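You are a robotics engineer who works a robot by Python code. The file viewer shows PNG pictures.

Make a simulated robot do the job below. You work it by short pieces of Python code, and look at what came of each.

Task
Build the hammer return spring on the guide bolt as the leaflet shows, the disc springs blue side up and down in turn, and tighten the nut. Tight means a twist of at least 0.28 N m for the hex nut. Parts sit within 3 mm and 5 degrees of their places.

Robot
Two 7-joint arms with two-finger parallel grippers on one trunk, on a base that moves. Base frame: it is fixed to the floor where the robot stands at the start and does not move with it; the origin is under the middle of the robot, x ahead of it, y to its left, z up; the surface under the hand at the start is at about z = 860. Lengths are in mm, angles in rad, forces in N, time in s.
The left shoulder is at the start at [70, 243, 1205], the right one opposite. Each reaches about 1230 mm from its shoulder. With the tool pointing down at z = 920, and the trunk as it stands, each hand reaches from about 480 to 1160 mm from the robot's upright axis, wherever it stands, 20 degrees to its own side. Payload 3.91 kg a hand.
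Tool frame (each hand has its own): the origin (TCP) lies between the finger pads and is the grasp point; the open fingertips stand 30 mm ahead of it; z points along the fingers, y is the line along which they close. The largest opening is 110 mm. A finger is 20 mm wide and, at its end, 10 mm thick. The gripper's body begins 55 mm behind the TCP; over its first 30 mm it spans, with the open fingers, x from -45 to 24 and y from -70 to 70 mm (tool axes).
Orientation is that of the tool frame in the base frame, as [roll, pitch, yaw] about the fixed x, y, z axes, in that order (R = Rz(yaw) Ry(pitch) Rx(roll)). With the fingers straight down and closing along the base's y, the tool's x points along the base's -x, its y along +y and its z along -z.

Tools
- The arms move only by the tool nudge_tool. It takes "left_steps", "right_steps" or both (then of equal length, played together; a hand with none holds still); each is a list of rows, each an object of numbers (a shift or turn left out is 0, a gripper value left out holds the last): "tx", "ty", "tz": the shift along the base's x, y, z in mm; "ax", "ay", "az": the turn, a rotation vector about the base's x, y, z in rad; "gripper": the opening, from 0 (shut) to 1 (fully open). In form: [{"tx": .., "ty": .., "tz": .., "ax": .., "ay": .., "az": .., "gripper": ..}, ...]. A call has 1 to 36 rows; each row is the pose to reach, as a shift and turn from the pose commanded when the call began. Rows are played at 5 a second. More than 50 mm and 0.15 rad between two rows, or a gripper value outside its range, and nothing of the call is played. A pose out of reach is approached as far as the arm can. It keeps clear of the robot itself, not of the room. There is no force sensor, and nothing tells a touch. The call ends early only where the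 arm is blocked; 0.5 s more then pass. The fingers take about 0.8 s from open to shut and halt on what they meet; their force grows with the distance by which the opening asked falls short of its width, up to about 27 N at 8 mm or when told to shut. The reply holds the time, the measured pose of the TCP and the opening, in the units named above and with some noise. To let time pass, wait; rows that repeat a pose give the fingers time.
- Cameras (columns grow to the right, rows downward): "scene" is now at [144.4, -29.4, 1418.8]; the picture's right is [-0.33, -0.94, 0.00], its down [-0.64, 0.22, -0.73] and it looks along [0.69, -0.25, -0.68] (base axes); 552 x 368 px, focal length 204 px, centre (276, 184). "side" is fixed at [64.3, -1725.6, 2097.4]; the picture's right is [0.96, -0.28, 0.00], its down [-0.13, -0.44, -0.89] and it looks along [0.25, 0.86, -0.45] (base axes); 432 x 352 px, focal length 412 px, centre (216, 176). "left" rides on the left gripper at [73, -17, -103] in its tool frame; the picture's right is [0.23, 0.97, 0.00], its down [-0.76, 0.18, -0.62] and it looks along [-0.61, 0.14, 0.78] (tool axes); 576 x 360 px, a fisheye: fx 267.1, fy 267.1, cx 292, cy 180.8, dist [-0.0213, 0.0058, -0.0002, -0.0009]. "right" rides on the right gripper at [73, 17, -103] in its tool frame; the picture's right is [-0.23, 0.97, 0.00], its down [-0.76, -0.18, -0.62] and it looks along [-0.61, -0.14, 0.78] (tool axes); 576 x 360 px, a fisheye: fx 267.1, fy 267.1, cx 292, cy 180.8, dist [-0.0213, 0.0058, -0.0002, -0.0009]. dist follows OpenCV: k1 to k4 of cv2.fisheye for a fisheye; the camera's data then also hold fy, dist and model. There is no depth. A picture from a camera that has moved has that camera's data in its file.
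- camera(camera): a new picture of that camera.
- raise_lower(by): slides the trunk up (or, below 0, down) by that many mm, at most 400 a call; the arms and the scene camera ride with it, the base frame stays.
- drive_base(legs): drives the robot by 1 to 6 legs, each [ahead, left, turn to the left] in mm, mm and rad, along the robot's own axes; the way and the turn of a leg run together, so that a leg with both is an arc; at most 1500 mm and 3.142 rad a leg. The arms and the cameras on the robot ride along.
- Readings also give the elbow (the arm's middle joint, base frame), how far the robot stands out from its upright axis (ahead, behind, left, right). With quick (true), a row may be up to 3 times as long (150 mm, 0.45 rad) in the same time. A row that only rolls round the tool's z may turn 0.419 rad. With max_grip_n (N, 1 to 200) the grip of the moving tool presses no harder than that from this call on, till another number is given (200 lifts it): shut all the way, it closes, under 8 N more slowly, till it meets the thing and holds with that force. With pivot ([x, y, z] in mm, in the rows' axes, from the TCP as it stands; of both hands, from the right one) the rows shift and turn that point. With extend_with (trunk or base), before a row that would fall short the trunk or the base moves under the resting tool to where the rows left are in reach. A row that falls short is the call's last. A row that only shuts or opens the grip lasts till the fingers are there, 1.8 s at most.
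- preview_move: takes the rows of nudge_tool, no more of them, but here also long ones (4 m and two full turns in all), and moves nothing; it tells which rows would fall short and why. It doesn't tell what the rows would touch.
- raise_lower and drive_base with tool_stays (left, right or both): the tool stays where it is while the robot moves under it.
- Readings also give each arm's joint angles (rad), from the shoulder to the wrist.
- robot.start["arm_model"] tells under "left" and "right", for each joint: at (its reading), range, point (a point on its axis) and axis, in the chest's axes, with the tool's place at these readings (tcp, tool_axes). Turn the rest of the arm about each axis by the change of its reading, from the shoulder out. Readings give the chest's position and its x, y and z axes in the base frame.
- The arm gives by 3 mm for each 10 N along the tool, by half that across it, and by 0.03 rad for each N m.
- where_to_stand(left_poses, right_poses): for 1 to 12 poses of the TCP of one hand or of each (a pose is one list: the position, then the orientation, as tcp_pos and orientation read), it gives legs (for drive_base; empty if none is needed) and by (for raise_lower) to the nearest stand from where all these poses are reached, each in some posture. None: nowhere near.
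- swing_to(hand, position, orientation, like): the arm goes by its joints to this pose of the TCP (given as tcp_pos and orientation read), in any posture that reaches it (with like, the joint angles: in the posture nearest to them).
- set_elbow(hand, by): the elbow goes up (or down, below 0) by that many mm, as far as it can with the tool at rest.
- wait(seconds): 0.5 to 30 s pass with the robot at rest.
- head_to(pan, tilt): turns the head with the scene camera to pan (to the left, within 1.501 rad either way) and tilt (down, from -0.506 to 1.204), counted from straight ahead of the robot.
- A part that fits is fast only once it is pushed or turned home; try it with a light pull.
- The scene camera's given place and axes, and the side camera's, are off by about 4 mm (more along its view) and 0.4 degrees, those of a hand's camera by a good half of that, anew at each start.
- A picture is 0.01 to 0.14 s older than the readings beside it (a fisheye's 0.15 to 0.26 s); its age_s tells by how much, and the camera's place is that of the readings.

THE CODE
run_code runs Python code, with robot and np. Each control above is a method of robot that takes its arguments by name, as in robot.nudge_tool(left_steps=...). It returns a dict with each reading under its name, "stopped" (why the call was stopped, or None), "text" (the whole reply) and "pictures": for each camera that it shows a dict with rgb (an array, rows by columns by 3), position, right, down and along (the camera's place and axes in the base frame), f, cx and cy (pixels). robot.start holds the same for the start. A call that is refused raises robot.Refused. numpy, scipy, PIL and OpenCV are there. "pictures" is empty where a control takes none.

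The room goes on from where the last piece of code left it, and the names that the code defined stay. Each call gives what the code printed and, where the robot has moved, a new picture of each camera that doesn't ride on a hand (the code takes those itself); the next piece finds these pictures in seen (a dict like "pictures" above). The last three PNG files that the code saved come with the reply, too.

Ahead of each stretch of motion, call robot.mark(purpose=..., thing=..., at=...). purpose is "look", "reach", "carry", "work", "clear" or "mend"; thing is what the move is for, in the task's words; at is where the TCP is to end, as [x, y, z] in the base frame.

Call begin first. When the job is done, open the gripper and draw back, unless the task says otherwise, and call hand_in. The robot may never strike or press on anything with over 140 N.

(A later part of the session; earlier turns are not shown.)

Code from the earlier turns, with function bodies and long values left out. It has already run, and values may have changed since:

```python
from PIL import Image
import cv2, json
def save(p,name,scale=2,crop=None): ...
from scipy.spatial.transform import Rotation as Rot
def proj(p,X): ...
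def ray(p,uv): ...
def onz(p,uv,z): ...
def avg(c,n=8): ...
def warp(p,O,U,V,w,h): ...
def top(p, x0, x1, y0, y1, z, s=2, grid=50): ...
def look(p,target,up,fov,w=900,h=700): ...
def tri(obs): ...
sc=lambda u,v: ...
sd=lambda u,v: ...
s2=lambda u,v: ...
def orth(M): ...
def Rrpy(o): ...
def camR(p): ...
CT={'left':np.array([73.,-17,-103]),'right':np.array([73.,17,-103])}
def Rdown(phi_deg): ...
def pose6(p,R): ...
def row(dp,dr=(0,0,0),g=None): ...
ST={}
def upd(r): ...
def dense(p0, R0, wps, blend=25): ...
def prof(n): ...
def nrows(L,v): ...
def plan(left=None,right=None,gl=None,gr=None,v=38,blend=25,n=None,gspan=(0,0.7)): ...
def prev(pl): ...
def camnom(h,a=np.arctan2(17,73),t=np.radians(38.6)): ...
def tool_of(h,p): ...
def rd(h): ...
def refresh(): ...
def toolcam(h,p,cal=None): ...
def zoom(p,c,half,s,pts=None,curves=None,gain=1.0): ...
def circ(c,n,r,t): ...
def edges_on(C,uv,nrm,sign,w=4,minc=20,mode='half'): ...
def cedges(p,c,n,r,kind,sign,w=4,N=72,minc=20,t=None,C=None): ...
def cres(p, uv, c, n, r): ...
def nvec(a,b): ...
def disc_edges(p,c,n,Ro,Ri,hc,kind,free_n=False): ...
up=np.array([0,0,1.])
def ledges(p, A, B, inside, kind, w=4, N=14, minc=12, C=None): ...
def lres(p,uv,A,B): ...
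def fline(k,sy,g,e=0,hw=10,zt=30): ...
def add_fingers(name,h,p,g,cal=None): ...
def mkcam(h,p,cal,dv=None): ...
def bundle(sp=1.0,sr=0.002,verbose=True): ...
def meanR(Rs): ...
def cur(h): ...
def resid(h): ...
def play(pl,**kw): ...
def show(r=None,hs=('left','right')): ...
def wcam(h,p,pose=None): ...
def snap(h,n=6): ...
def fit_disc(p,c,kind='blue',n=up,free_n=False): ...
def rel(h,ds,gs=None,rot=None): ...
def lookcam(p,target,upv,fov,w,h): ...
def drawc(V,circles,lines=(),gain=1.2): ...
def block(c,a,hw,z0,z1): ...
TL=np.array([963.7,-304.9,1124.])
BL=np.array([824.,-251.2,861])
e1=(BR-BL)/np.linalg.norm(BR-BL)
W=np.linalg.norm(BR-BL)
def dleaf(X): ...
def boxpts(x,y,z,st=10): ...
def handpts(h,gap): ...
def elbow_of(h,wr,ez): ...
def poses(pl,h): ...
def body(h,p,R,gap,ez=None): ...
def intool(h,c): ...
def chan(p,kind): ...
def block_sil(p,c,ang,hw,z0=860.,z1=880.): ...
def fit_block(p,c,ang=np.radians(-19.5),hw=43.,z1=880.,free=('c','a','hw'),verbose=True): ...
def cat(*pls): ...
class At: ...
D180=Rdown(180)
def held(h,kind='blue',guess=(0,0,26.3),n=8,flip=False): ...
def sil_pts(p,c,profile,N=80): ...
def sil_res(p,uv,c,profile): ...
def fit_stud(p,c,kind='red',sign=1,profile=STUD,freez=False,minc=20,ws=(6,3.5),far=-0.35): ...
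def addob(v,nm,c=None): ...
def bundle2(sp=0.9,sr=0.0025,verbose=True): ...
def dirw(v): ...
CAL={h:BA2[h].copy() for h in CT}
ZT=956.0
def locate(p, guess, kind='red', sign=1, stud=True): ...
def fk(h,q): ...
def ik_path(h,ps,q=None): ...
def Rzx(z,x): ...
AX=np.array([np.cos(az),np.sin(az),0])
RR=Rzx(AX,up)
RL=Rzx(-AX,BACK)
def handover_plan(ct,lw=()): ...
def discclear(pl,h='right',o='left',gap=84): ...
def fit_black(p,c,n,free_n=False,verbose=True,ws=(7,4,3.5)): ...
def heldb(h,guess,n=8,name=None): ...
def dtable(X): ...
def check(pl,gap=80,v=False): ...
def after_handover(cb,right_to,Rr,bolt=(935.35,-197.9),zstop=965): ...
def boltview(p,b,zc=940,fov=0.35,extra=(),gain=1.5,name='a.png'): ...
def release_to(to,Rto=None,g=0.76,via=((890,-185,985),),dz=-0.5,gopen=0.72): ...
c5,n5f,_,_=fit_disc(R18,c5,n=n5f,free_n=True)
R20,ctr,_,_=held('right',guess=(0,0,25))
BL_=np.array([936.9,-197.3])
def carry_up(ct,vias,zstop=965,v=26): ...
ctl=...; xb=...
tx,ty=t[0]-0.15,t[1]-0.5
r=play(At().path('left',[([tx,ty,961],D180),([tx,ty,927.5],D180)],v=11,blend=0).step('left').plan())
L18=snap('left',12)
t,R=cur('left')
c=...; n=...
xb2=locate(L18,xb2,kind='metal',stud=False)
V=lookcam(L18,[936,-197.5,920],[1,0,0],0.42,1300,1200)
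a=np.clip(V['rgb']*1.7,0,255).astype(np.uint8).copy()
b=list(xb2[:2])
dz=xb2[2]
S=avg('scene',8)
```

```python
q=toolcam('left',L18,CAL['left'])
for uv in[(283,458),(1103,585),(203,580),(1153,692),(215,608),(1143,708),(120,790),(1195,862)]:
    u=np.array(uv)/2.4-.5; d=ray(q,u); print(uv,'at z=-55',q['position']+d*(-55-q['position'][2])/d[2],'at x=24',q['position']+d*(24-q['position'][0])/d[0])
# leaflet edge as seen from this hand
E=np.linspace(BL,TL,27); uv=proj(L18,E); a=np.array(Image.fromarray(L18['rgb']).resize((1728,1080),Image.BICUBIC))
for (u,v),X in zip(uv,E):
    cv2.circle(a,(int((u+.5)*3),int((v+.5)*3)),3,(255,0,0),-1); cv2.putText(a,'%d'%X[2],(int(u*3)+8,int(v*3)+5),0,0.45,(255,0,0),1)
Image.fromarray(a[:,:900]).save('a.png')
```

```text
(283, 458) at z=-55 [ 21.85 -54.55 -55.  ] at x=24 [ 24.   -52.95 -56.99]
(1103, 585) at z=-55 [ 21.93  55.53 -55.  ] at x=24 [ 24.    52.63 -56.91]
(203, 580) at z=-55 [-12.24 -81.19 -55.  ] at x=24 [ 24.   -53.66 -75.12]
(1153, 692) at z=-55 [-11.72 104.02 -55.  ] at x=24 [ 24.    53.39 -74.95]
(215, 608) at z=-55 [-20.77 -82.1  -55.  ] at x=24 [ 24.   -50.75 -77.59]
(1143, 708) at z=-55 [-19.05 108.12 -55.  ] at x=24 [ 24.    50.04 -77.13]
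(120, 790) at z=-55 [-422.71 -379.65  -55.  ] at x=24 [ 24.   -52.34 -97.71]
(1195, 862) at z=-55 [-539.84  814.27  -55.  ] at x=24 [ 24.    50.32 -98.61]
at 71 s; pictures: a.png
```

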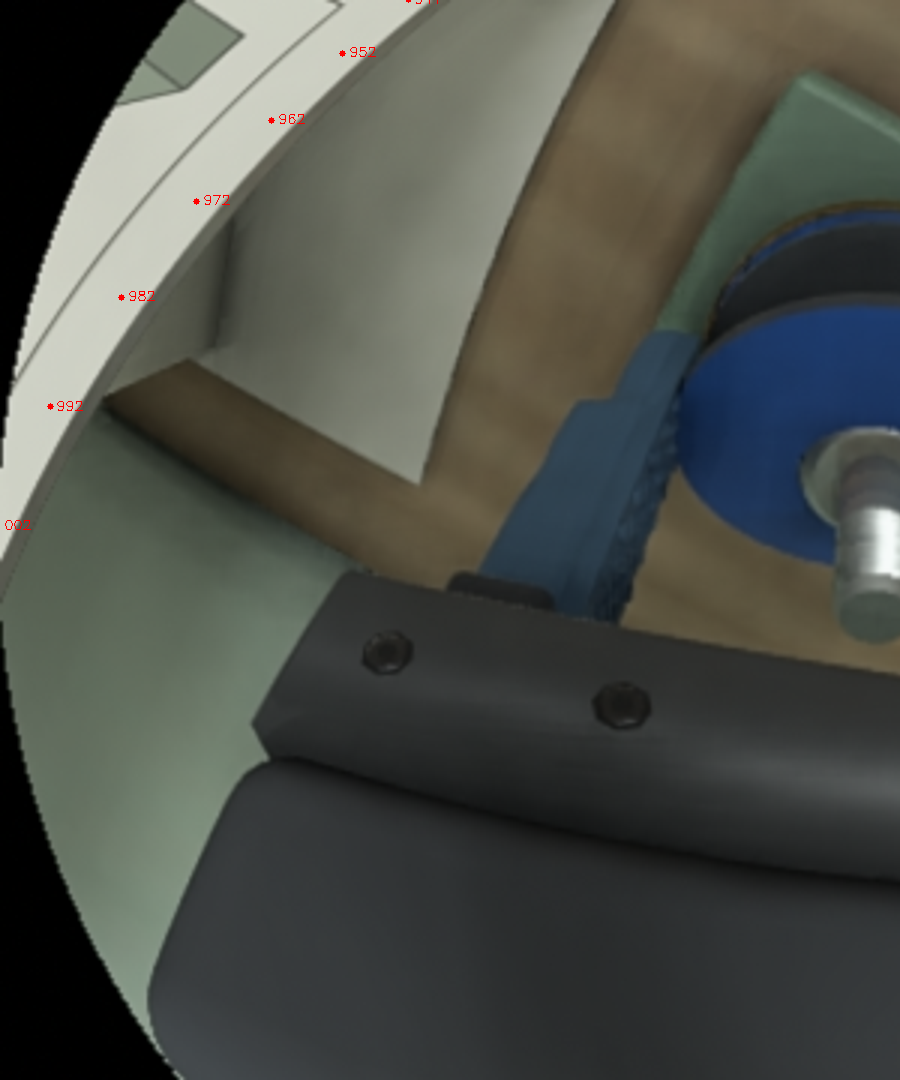

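```python
sh=-e1*4; TL=TL+sh; BL=BL+sh; W+=4
def handpts(h,gap):
    pts=[boxpts((-10,10),(gap/2,gap/2+10),(10,30)),boxpts((-10,10),(-gap/2-10,-gap/2),(10,30)),boxpts((-11,11),(gap/2,gap/2+18),(-55,10)),boxpts((-11,11),(-gap/2-18,-gap/2),(-55,10)),
         boxpts((-45,24),(-56,56),(-85,-55)),boxpts((-48,30),(-56,56),(-140,-85))]
    P_=np.vstack(pts); r=np.zeros(len(P_))
    return np.vstack([P_,CT[h]+[8,0,-8],[0,0,-190]]),np.r_[r,28,48]
t,R=cur('left'); ctl=intool('left',c); nt=R.T@n
Rt=Rot.from_rotvec([0,-np.radians(18),0]).as_matrix()@R; print(Rt@nt)
cfin=np.array([936.1,-197.7,923.6]); pf=cfin-Rt@ctl; print(pf)
A=At().step('left',(0,0,2.5)); A.path('left',[(pf,Rt)],v=24); A.step('left',n=2); pl=A.plan(); check(pl,68); print(len(pl['left_steps']))
robot.mark(purpose='mend',thing='third disc spring, cocked on the guide',at=[float(x) for x in pf])
r=play(pl); show(r,['left'])
L19=snap('left',12); t,R=cur('left'); c=t+R@ctl; n=R@nt
for i in range(2): c,n,eo,ei=fit_disc(L19,c,n=n,free_n=True)
print('disc in tool',intool('left',c),R.T@n,'tilt',np.degrees(np.arccos(n[2])))
xb2=locate(L19,[936.1,-197.7,-0.6],kind='metal',stud=False)
def discview(p,c,n,xb,name='a.png',fov=0.6):
    V=lookcam(p,[xb[0],xb[1],922],[1,0,0],fov,1300,1100); a=np.clip(V['rgb']*1.6,0,255).astype(np.uint8).copy(); b=list(xb[:2]); dz=xb[2]
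    for cc,nn,rr,col in[(c,n,34.8,(255,0,0)),(c+3*n,n,12.6,(255,0,0)),(b+[922.5+dz],up,12.0,(0,255,0)),(b+[924.5+dz],up,10.3,(0,255,0)),(b+[ZT+dz],up,4.85,(0,255,0))]:
        for u,v in proj(V,circ(cc,nn,rr,np.linspace(0,2*np.pi,60))): cv2.circle(a,(int(round(u)),int(round(v))),1,col,-1)
    Image.fromarray(a).save(name)
discview(L19,c,n,xb2)
```

```text
[0.01 0.02 1.  ]
[ 933.7  -197.66  934.57]
clear L leaf hand/arm 17/54 wall 100 table hand/arm 40/210 | R leaf 108/171 wall 320 table -1/174 | between 217
   left end q [ 1.59  0.12 -1.75  1.41 -1.83  1.32 -1.79] elbow [ 688.  266. 1214.] j7 range -1.99 -1.79 j4 max 1.41
10
left cmd [ 933.7  -197.66  934.57] z [0.309, -0.0, -0.951] phi 180.0 gap 67.6 q [1.607, 0.119, -1.77, 1.414, -1.819, 1.297, -1.78] elb [689.5, 270.3, 1215.3]
   meas-cmd cam [-1.4  1.4  0.  -3.4  6.4  2.3] read [-2.2  1.8  2.6 -3.4  5.2  3.5]
t 73.2 chest [90.3, -6.0, 1203.0]
fit blue [ 936.15 -197.77  923.65] n [0.035, 0.011, 0.999] pts 51 30 rms 0.27
fit blue [ 936.09 -197.74  923.69] n [0.036, 0.01, 0.999] pts 57 30 rms 0.24
disc in tool [ 1.08 -0.08 11.08] [-0.34  0.01 -0.94] tilt 2.1596267318656195
bolt [ 936.19 -197.82    0.21] +- [0.21 0.15 0.31] [2, 27, 14, 29] 0 mad 0.05
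at 73 s; pictures: scene, side, a.png
```

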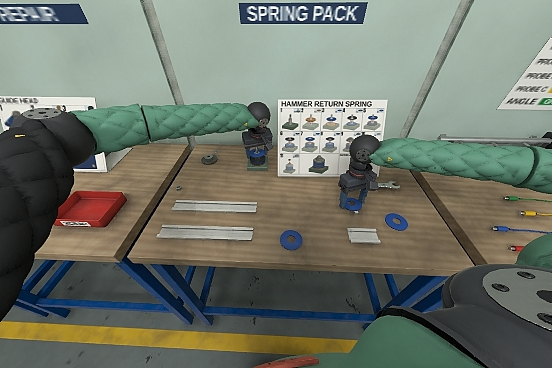

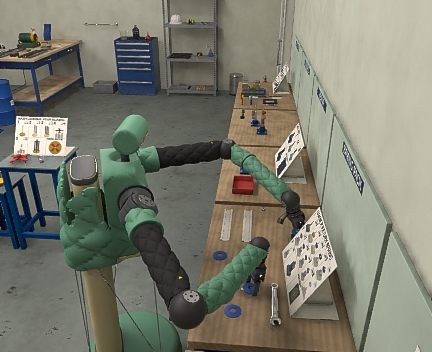

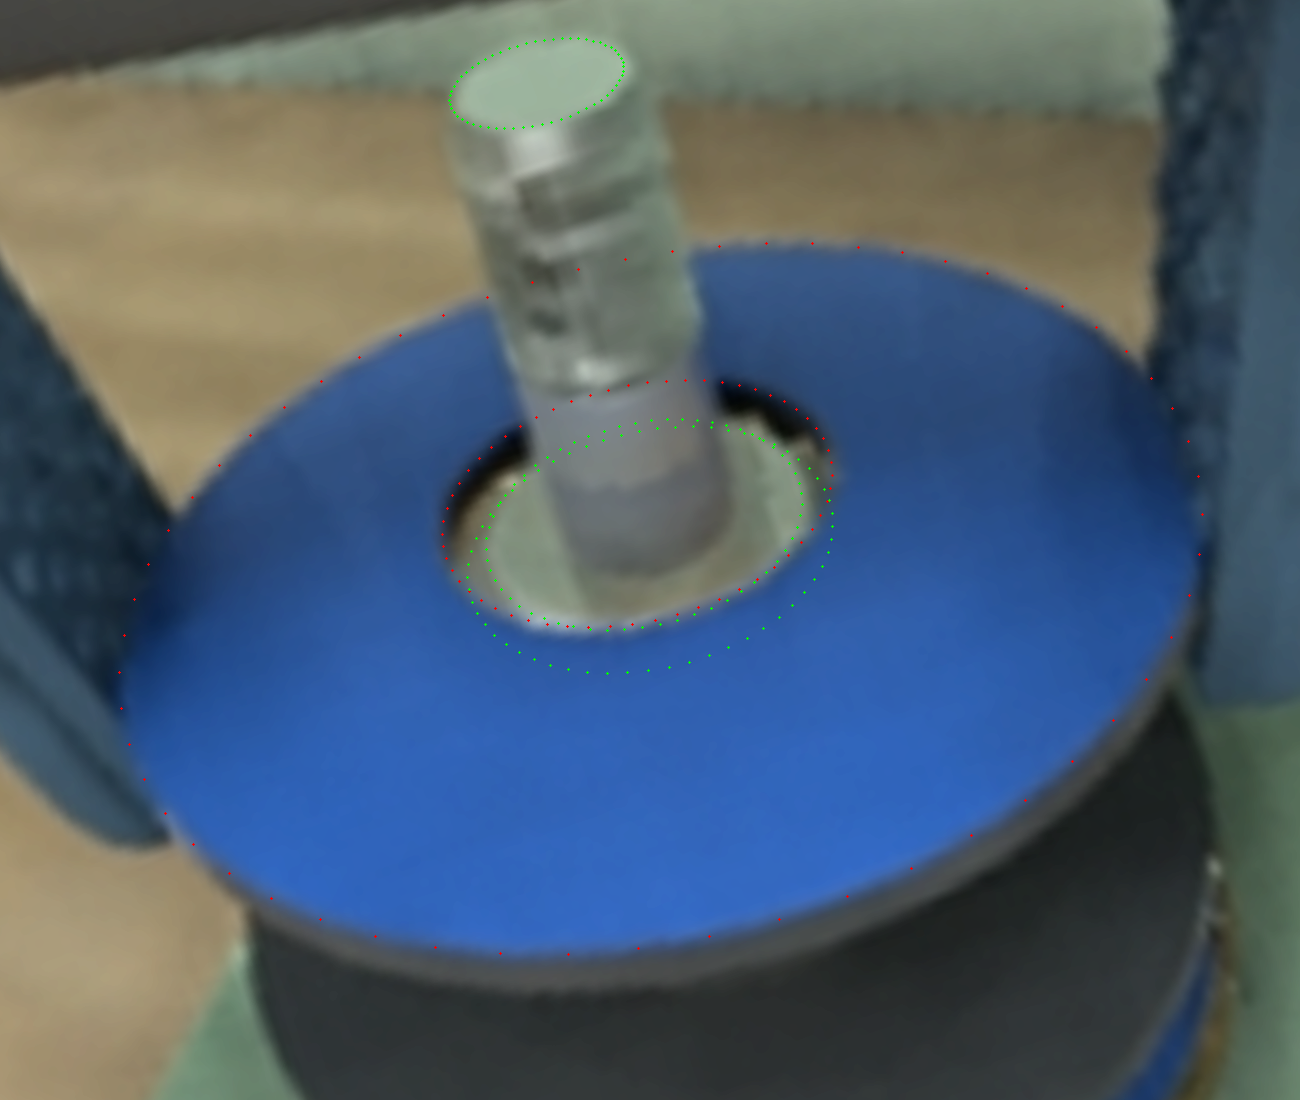

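```python
A=At().step('left',(0,0,-2)).step('left',(0,0,-2)).step('left').step('left',g=0.66).step('left',g=0.72).step('left',g=0.76).step('left'); r=play(A.plan()); show(r,['left'])
L20=snap('left',12); xb2=locate(L20,xb2,kind='metal',stud=False)
c,n,eo,ei=fit_disc(L20,[xb2[0],xb2[1],900.5+xb2[2]],n=up,free_n=True); print('rim top true z',c[2]-xb2[2]); discview(L20,c,n,xb2,fov=0.85)
```

```text
left cmd [ 933.7  -197.66  930.57] z [0.309, -0.0, -0.951] phi 180.0 gap 83.3 q [1.604, 0.115, -1.773, 1.41, -1.824, 1.295, -1.78] elb [690.1, 268.1, 1211.9]
   meas-cmd cam [-1.8  0.7 -0.3 -1.4  4.2  1.8] read [-1.6  1.1  0.8 -2.5  2.2  0.8]
t 75.7 chest [90.2, -6.0, 1203.1]
bolt [ 936.41 -197.28    0.64] +- [0.22 0.13 0.26] [5, 26, 15, 30] 0 mad 0.06
fit blue [ 935.26 -197.31  900.06] n [-0.003, 0.001, 1.0] pts 61 20 rms 0.28
rim top true z 899.4196268061457
at 76 s; pictures: scene, side, a.png
```

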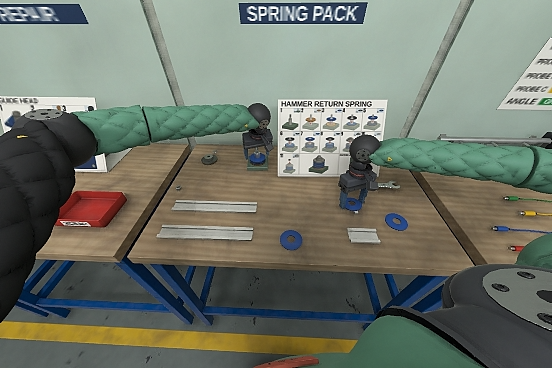

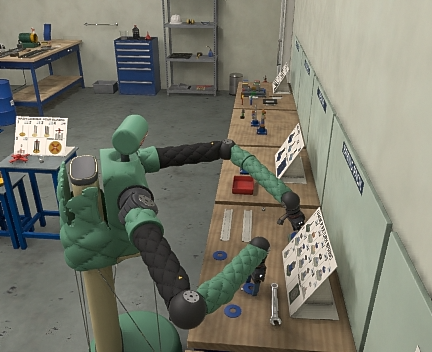

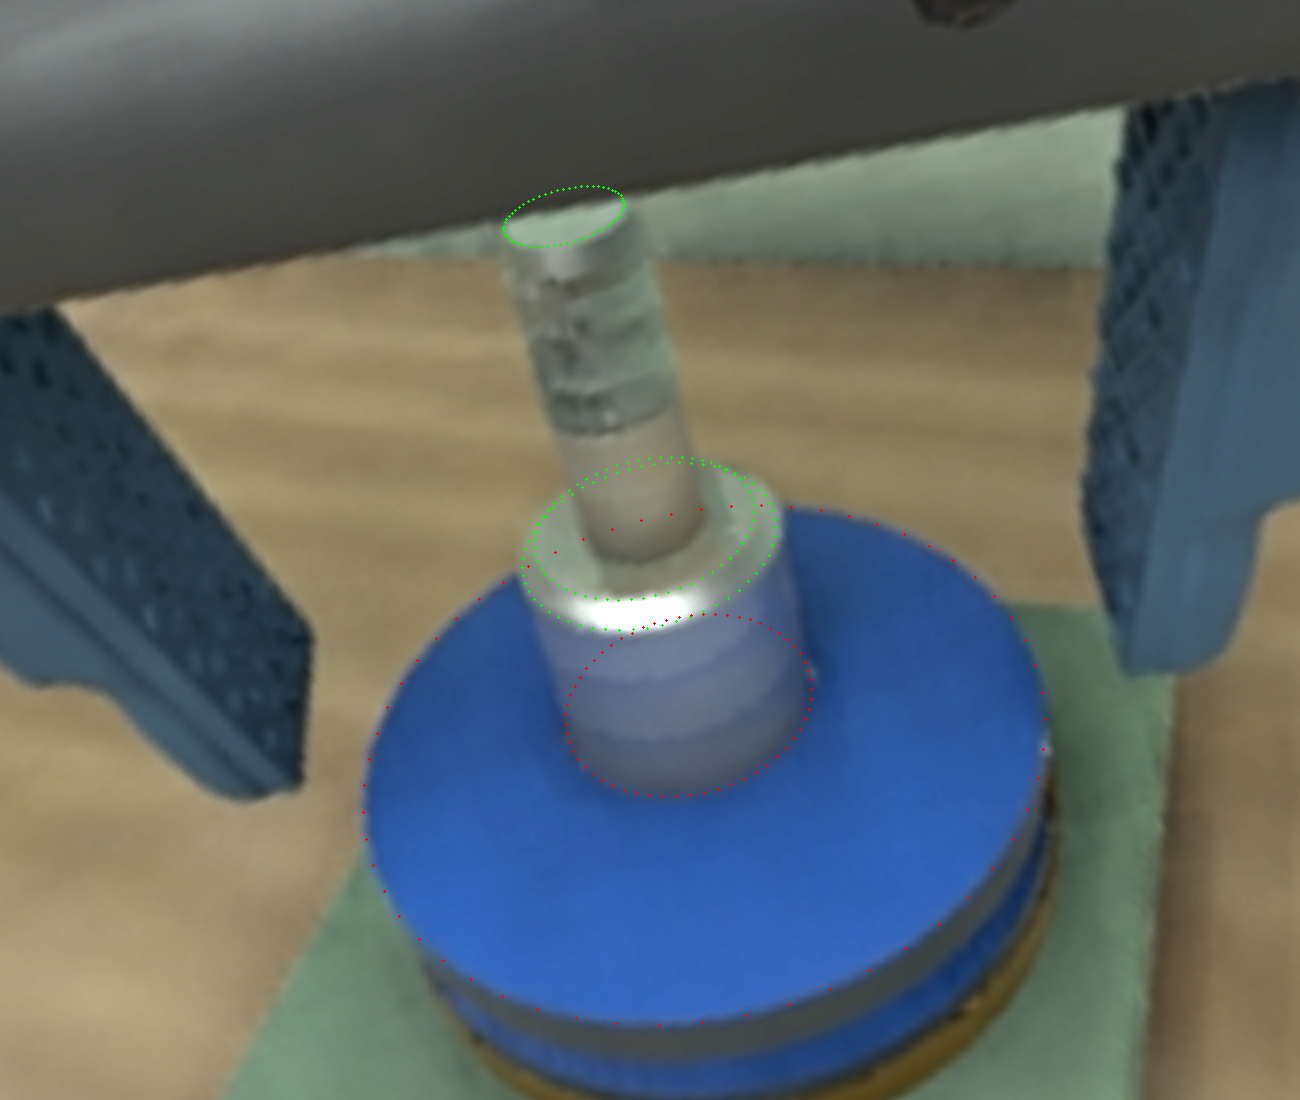

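```python
Hc=np.array([720,-130,1030.])
def handover_plan(ct,lw,lift):
    pr=Hc-RR@np.array([ct[0],0,ct[2]+1.5])
    A=At(); t,R=cur('right')
    A.path('right',[(t+lift*16,R)],v=8,n=2)
    wr=[(t+lift*40+[3,12,0],R),(pr,RR)]; wl=list(lw)+[(Hc+AX*52,RL)]
    n=max(nrows(dense(*A.pose['right'],wr)[0][-1],35)+2,nrows(dense(*cur('left'),wl)[0][-1],38))
    A.path('right',wr,n=n-2,blend=15); A.path('left',wl,g=0.78,n=n,blend=14); A.step('left',n=2)
    return A.plan()
t,R=cur('left')
pl=handover_plan(ctr,[(t+[-8,0,26],R),([880,-178,992],R)],n5f); check(pl,82); print(discclear(pl)); prev(pl)
```

```text
clear L leaf hand/arm 17/75 wall 126 table hand/arm 46/55 | R leaf 79/87 wall 233 table 8/103 | between 41
   left end q [ 0.84  0.65 -1.02  2.03 -0.96  0.56 -2.6 ] elbow [497. 540. 921.] j7 range -2.6 -1.7 j4 max 2.03
   right end q [ 0.81  1.1  -1.01  2.11 -0.41  0.6  -1.49] elbow [ 358. -715. 1028.] j7 range -2.36 -1.49 j4 max 2.25
[302. 302. 297. 287. 277. 267. 257. 247. 228. 209. 189. 170. 151. 132. 114.  97.  79.  63.  48.  37.  30.  26.  23.  21.  21.  21.]
26 rows: every row is in reach
at 76 s; pictures: scene, side
```

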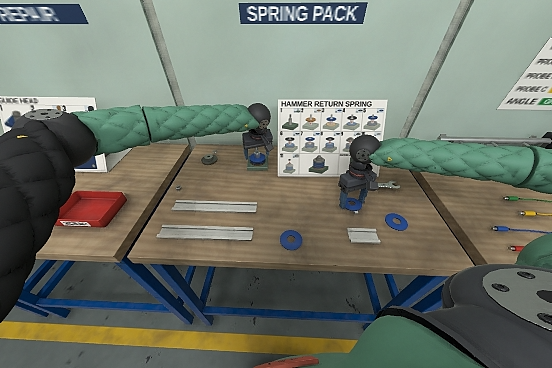

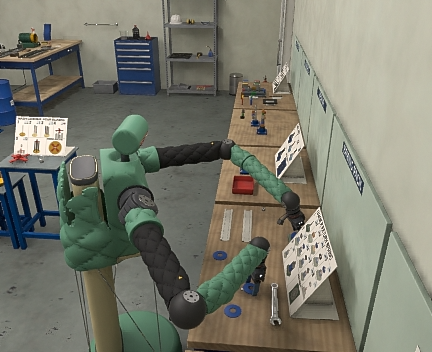

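```python
robot.mark(purpose='carry',thing='fourth disc spring, turned over by a hand-over',at=[718,-156,1030])
tl,Rl=cur('left'); t,R=cur('right')
A=At().path('right',[(t+n5f*18,R)],n=4).path('left',[(tl+[-10,0,28],Rl)],n=4); r=play(A.plan())
R21,ctr,cf,nf=held('right',guess=ctr)
def handover_plan(ct,lw,lift):
    pr=Hc-RR@np.array([ct[0],0,ct[2]+1.5])
    A=At(); t,R=cur('right')
    wr=[(t+lift*22+[3,12,0],R),(pr,RR)]; wl=list(lw)+[(Hc+AX*52,RL)]
    n=max(nrows(dense(*A.pose['right'],wr)[0][-1],34),nrows(dense(*cur('left'),wl)[0][-1],38))
    A.path('right',wr,n=n,blend=15); A.path('left',wl,g=0.78,n=n,blend=14); A.step('left',n=2)
    return A.plan()
if abs(ctr[2]-24.8)<0.8 and ST['right_finger_gap']>66:
    pl=handover_plan(ctr,[([880,-178,992],Rl)],n5f); check(pl,82); print(discclear(pl).min())
    r=play(pl); show(r)
    L21,cb,cbf,nb=heldb('left',(0,0,50.5),name='a.png')
```

```text
fit blue [ 593.56 -453.29  884.08] n [0.126, -0.01, 0.992] pts 66 36 rms 0.20
fit blue [ 593.68 -453.35  883.69] n [0.115, -0.013, 0.993] pts 66 36 rms 0.15
right in tool [ 0.77  0.07 24.81] free [ 0.61  0.   25.18] n [0.011, -0.003, -1.0] gap 69.5
clear L leaf hand/arm 18/95 wall 139 table hand/arm 71/56 | R leaf 79/87 wall 233 table 24/101 | between 39
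   left end q [ 0.84  0.65 -1.02  2.03 -0.96  0.56 -2.6 ] elbow [496. 541. 921.] j7 range -2.6 -1.7 j4 max 2.03
   right end q [ 0.8   1.1  -1.01  2.11 -0.42  0.6  -1.48] elbow [ 359. -714. 1026.] j7 range -2.35 -1.48 j4 max 2.26
21.0
left cmd [ 723.63  -78.13 1030.  ] z [-0.07, -0.998, 0.0] phi 176.0 gap 85.3 q [0.822, 0.639, -1.005, 2.025, -0.986, 0.569, -2.597] elb [496.2, 538.5, 914.5]
   meas-cmd cam [-2.6  0.8  0.8 -1.7  2.8 -0.3] read [-1.6  1.3  2.  -2.7  2.2  0.2]
right cmd [ 718.16 -156.25 1029.23] z [0.07, 0.998, 0.0] phi 307.7 gap 69.5 q [0.78, 1.098, -0.981, 2.105, -0.428, 0.613, -1.491] elb [358.1, -711.7, 1028.4]
   meas-cmd cam [ 0.9  0.8  2.1 -0.1  0.3  2.5] read [-0.7  1.   1.5 -2.   1.9  2.6]
t 82.0 chest [88.4, -1.3, 1204.9]
black [ 720.89 -128.81 1030.48] n [0.07, 0.998, -0.0] 66 29 mad 0.18
black [ 720.87 -128.61 1030.43] n [0.075, 0.997, -0.006] 66 29 mad 0.14
left in tool [-0.81 -0.48 50.75] free [-0.77 -0.43 50.56] n [-0.005, 0.006, -1.0] gap 85.3
at 82 s; pictures: scene, side, a.png
```

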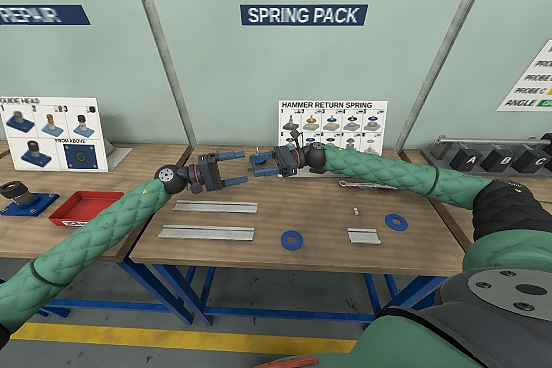

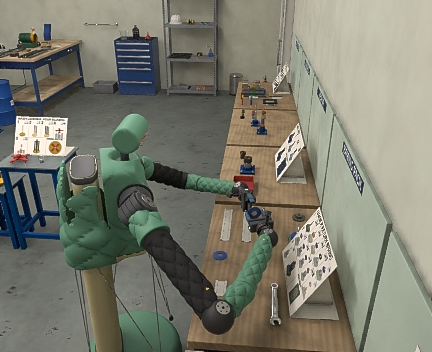

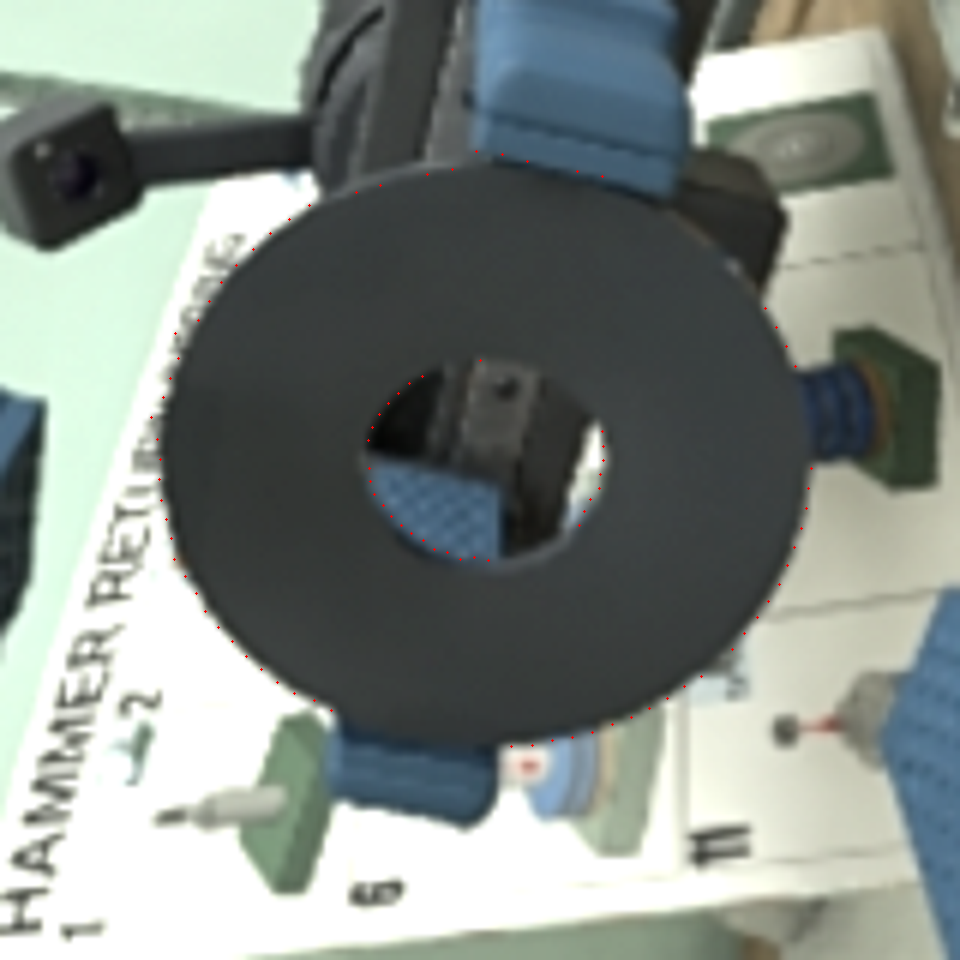

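```python
def take_over(cb,name):
    t,R=cur('left'); tgt=t+R@(cb-[0,0,22.5])
    A=At().path('left',[(tgt,R)],g=0.73,v=12); A.step('left'); pl=A.plan()
    robot.mark(purpose='reach',thing=name+', in the right hand',at=[float(x) for x in tgt])
    r=play(pl); p,cb,cbf,nb=heldb('left',(0,0,22.5))
    assert abs(cb[0])<2.5 and abs(cb[1])<1.8 and 19<cb[2]<25
    r=play(At().step('left',g=0.5).plan(),max_grip_n=12); show(r)
    return heldb('left',cb,name='a.png')
L22,cb,cbf,nb=take_over(cb,'fourth disc spring')
D86=Rdown(86)
pl=after_handover(cb,[477.5,-549.5,930],D86,bolt=(936.5,-197.4),zstop=957); check(pl,80); print(discclear(pl,'left','right')); prev(pl)
```

```text
black [ 720.58 -129.64 1029.85] n [0.07, 0.998, -0.0] 72 35 mad 0.24
black [ 720.49 -129.3  1029.79] n [0.08, 0.997, -0.009] 72 35 mad 0.21
left in tool [ 0.25  0.63 23.36] free [ 0.37  0.69 23.02] n [-0.01, 0.009, -1.0] gap 80.2
left cmd [ 722.46 -106.36 1030.48] z [-0.07, -0.998, 0.0] phi 176.0 gap 69.9 q [0.857, 0.602, -1.051, 2.012, -1.021, 0.532, -2.567] elb [514.4, 519.5, 914.9]
   meas-cmd cam [-1.9  0.5  1.2 -0.2  0.3 -0.1] read [-1.4  0.2  1.  -0.8  0.1  0.2]
right cmd [ 718.16 -156.25 1029.23] z [0.07, 0.998, 0.0] phi 307.7 gap 69.5 q [0.78, 1.098, -0.981, 2.105, -0.428, 0.611, -1.489] elb [355.7, -711.9, 1025.6]
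   meas-cmd cam [0.7 1.2 2.3 1.  0.8 3.1] read [-0.9  1.4  1.7  1.   2.6 -0.4]
t 84.5 chest [90.3, -2.2, 1204.5]
black [ 720.69 -128.66 1030.42] n [0.07, 0.998, -0.0] 57 35 mad 0.28
black [ 720.6  -128.14 1030.34] n [0.085, 0.996, -0.012] 57 35 mad 0.26
left in tool [ 0.21  0.06 22.36] free [ 0.34  0.14 21.86] n [-0.015, 0.012, -1.0] gap 69.9
clear L leaf hand/arm 24/61 wall 100 table hand/arm 67/48 | R leaf 89/103 wall 278 table 40/100 | between 41
   left end q [ 1.63  0.06 -1.76  1.23 -1.45  1.41 -1.99] elbow [ 689.  240. 1230.] j7 range -2.57 -1.89 j4 max 2.01
   right end q [ 0.79  1.9  -1.14  2.4  -1.65  1.19 -0.93] elbow [  58. -767. 1315.] j7 range -1.51 -0.93 j4 max 2.4
[  7.   7.  10.  30.  47.  68.  89. 114. 145. 178. 213. 249. 287. 324. 354. 379. 402. 423. 442. 453. 457. 458. 461. 463. 465. 465. 465.]
27 rows: every row is in reach
at 85 s; pictures: scene, side, a.png
```

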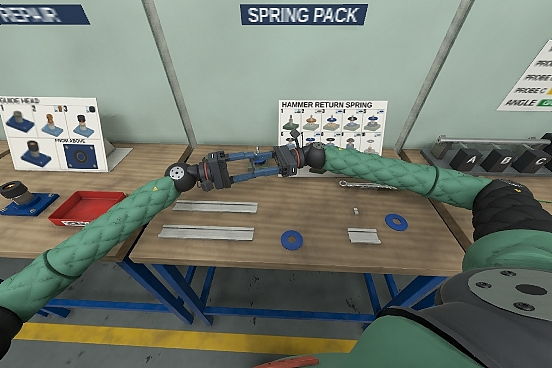

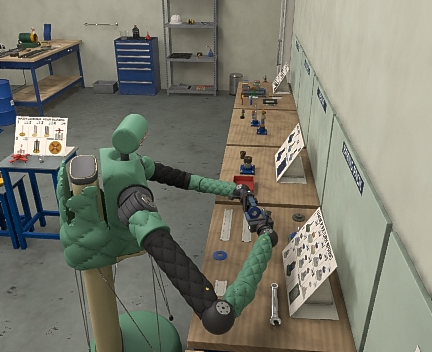

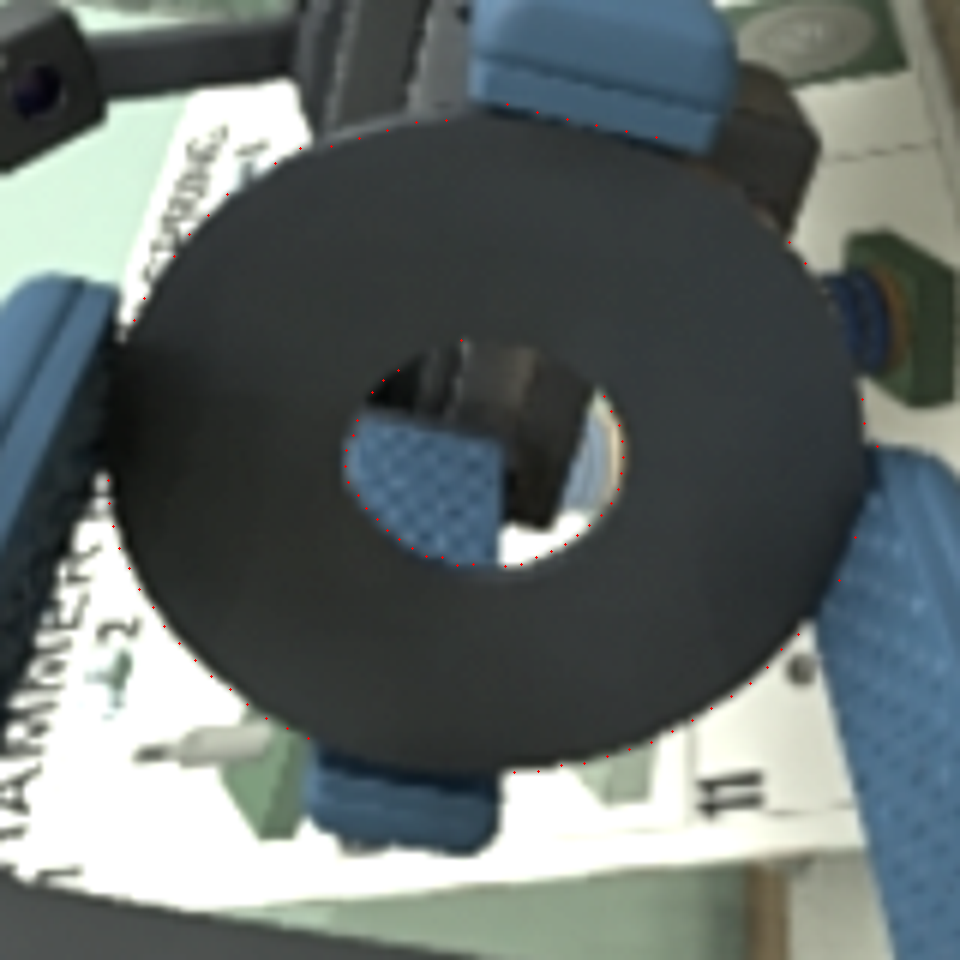

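```python
robot.mark(purpose='carry',thing='fourth disc spring, blue side down, onto the guide bolt',at=[936.5,-197.4,931])
r=play(pl); show(r)
L23,cb,cbf,nb=heldb('left',cb,name='b.png'); t,R=cur('left'); cd=t+R@cb
xb=locate(L23,[936.5,-197.4,0],kind='grey'); print('offset',xb[:2]-cd[:2])
boltview(L23,xb,zc=935,extra=[(cd-[0,0,3],12.6),(cd-[0,0,6],12.6)],gain=2.0)
R22=snap('right',8); cD6,_,_,_=fit_disc(R22,[477.5,-549.5,862]); save(R22,'c.png',2)
```

```text
left cmd [ 936.71 -197.46  957.  ] z [-0.0, 0.0, -1.0] phi 180.0 gap 69.8 q [1.621, 0.075, -1.751, 1.237, -1.464, 1.41, -1.991] elb [691.4, 246.2, 1225.1]
   meas-cmd cam [-1.9  2.3 -0.3 -4.9  3.7  0. ] read [-1.7  1.4  1.6 -4.6  3.   0.6]
right cmd [ 477.5 -549.5  930. ] z [0.0, 0.0, -1.0] phi 86.0 gap 85.1 q [0.764, 1.899, -1.115, 2.407, -1.66, 1.178, -0.915] elb [60.4, -763.4, 1317.9]
   meas-cmd cam [ 0.1  0.2 -0.1  0.9 -1.7  1.2] read [-1.9  1.5  1.1  2.  -0.7 -2. ]
t 90.9 chest [87.9, -5.9, 1205.4]
black [ 936.21 -197.55  934.88] n [0.0, 0.0, 1.0] 70 18 mad 0.22
black [ 936.32 -197.46  935.44] n [0.024, 0.007, 1.0] 70 17 mad 0.19
left in tool [ 0.5  -0.09 22.12] free [ 0.39 -0.   21.56] n [-0.024, 0.007, -1.0] gap 69.8
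bolt [ 937.17 -197.68   -0.46] +- [0.16 0.07 0.25] [0, 30, 10, 27] 54 mad 0.13
offset [ 0.96 -0.13]
fit blue [ 476.49 -550.37  862.56] n [-0.0, -0.0, 1.0] pts 72 36 rms 0.14
at 91 s; pictures: scene, side, b.png, a.png, c.png
```

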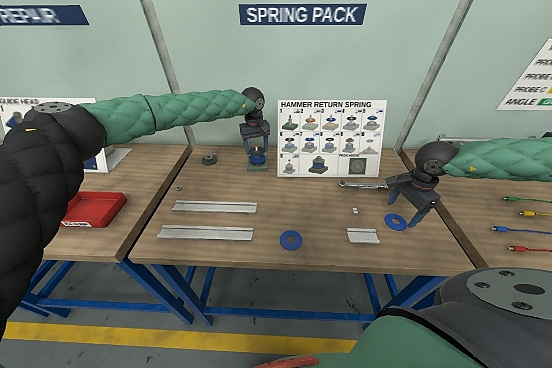

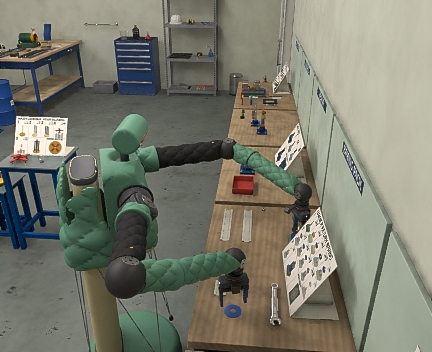

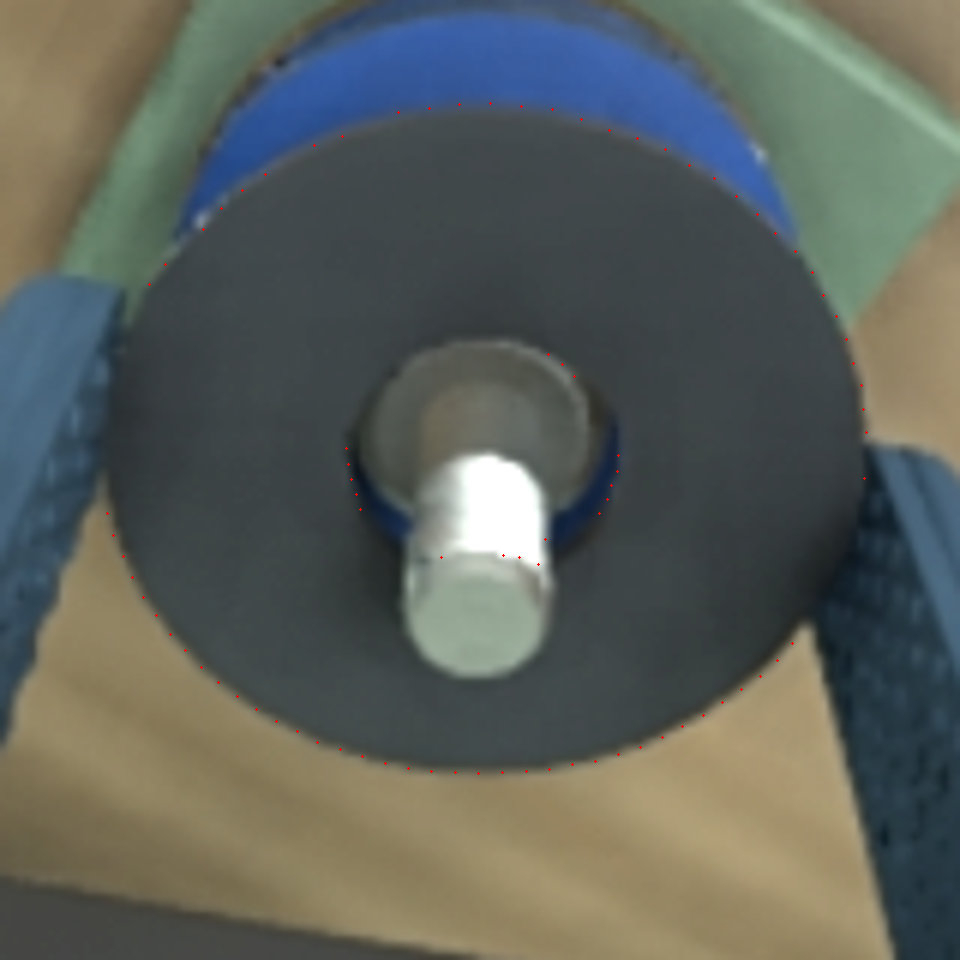

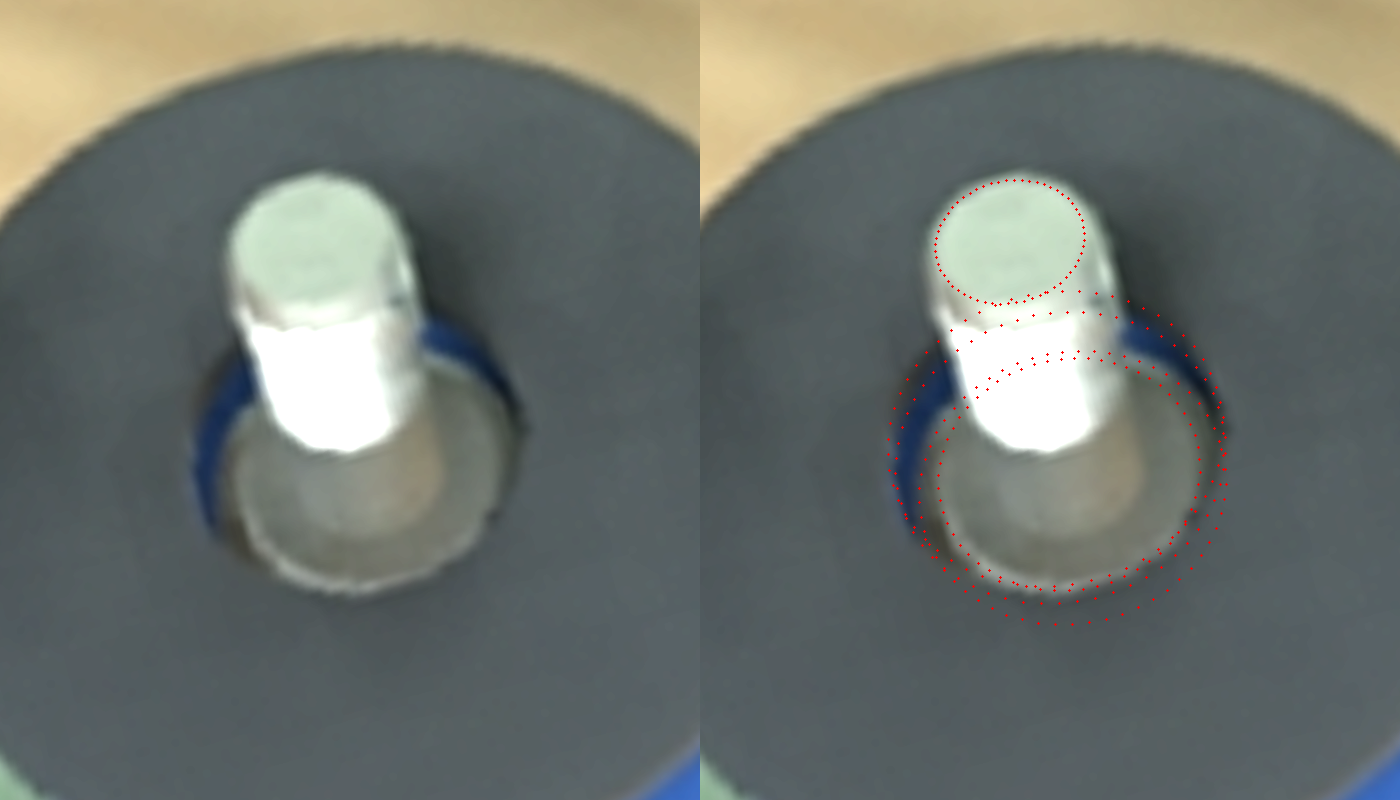

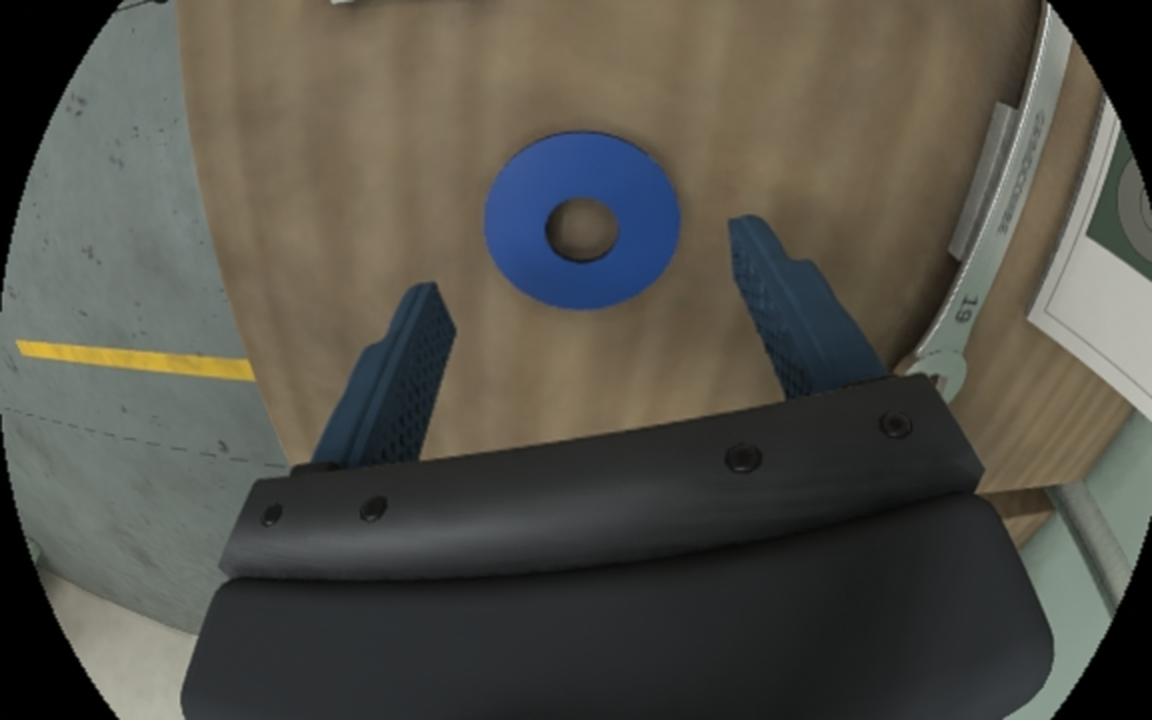

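```python
t,R=cur('left'); tx,ty=t[0]+0.4,t[1]-0.1
r=play(At().put('left',[tx,ty,955],D180).put('left',[tx,ty,952],D180).put('left',[tx,ty,949],D180).step('left',n=2).plan()); show(r,['left'])
L24,cb2,cbf,nb=heldb('left',cb); t,R=cur('left'); cd=t+R@cb2
xb2=locate(L24,xb,kind='grey'); print('offset',xb2[:2]-cd[:2]); locate(L24,xb,stud=False)
boltview(L24,xb2,zc=935,fov=0.6,extra=[(cd-[0,0,3],12.6),(cd,34.85)],gain=2.0)
```

```text
left cmd [ 937.11 -197.56  949.  ] z [-0.0, -0.0, -1.0] phi 180.0 gap 69.8 q [1.614, 0.073, -1.754, 1.232, -1.47, 1.405, -1.995] elb [693.0, 246.9, 1220.2]
   meas-cmd cam [-1.2  1.4  1.5 -6.8  3.7  0.9] read [-0.5  1.1  1.8 -4.6  4.   0.6]
t 92.0 chest [88.0, -6.0, 1205.4]
black [ 936.88 -197.51  926.06] n [0.0, 0.0, 1.0] 67 25 mad 0.32
black [ 936.47 -197.71  927.15] n [0.024, 0.001, 1.0] 67 25 mad 0.19
left in tool [ 0.23  0.05 22.94] free [ 0.65 -0.15 21.85] n [-0.024, 0.001, -1.0] gap 69.8
bolt [ 936.68 -197.87   -1.07] +- [0.15 0.07 0.23] [0, 30, 10, 26] 54 mad 0.14
offset [-0.2  -0.36]
bolt [ 936.65 -197.81   -0.55] +- [0.18 0.1  0.36] [0, 30, 10, 26] 0 mad 0.07
at 92 s; pictures: scene, side, a.png
```

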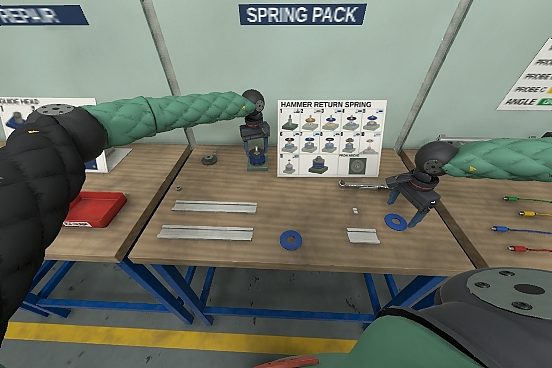

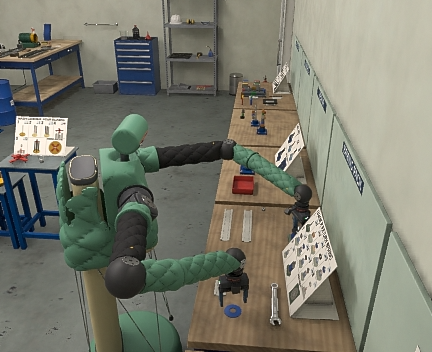

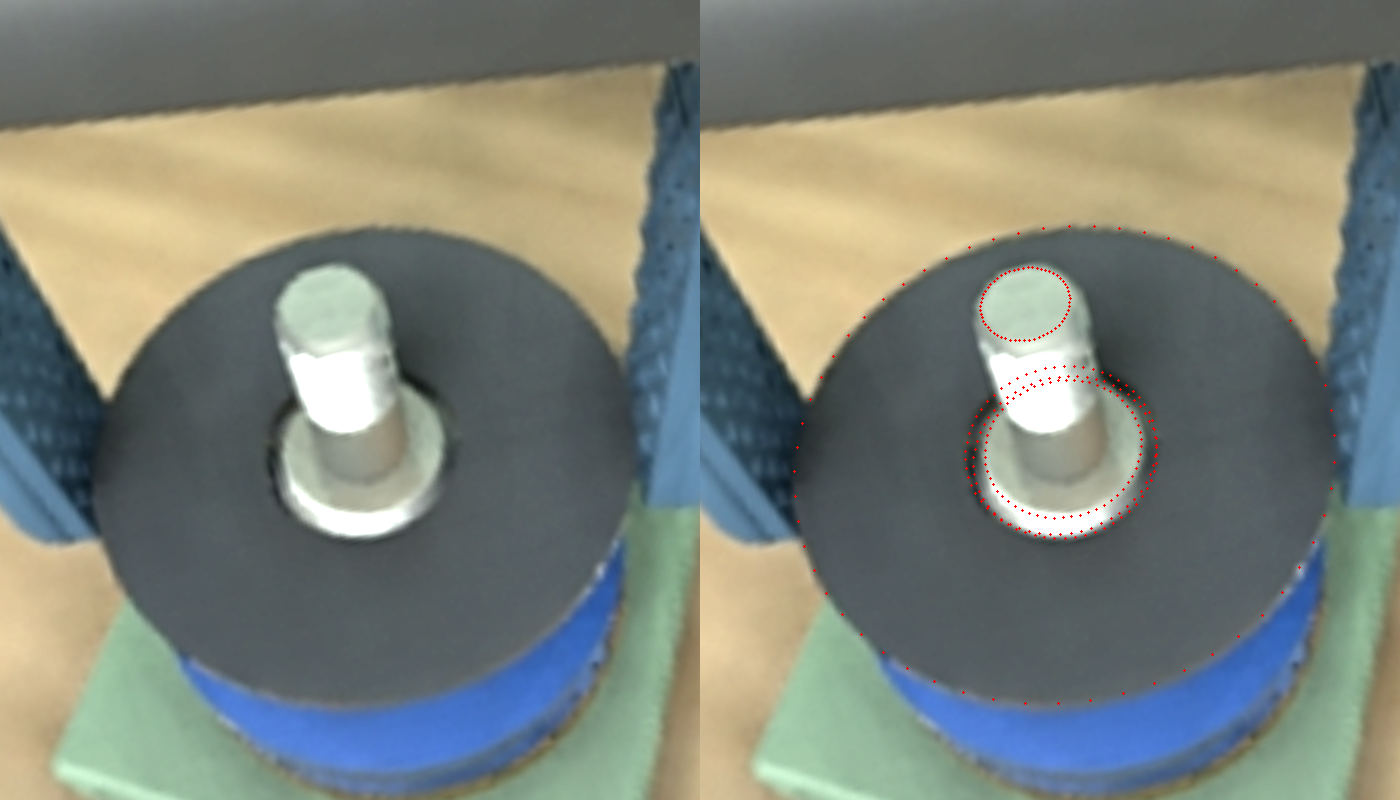

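```python
t,R=cur('left'); tx,ty=t[0]-0.2,t[1]-0.2
r=play(At().path('left',[([tx,ty,930.8],D180)],v=7,blend=0).step('left').plan()); show(r,['left'])
L25=snap('left',8); xb2=locate(L25,xb2,stud=False); t,R=cur('left'); cd=t+R@cb
print('disc lowest true z',t[2]-22-6-xb2[2]); boltview(L25,xb2,zc=920,fov=0.7,extra=[(cd-[0,0,3],12.6),(cd,34.85)],gain=2.0)
```

```text
left cmd [ 936.91 -197.76  930.8 ] z [-0.0, -0.0, -1.0] phi 180.0 gap 69.8 q [1.595, 0.07, -1.763, 1.227, -1.482, 1.389, -1.995] elb [690.4, 245.0, 1211.4]
   meas-cmd cam [-1.   1.4  0.5 -4.9  3.1  0.6] read [-0.6  1.2  1.3 -4.6  4.   0.6]
t 93.4 chest [87.9, -6.0, 1205.4]
bolt [ 936.79 -197.85   -0.08] +- [0.16 0.09 0.29] [0, 30, 10, 22] 0 mad 0.05
disc lowest true z 902.8820222317589
at 93 s; pictures: scene, side, a.png
```

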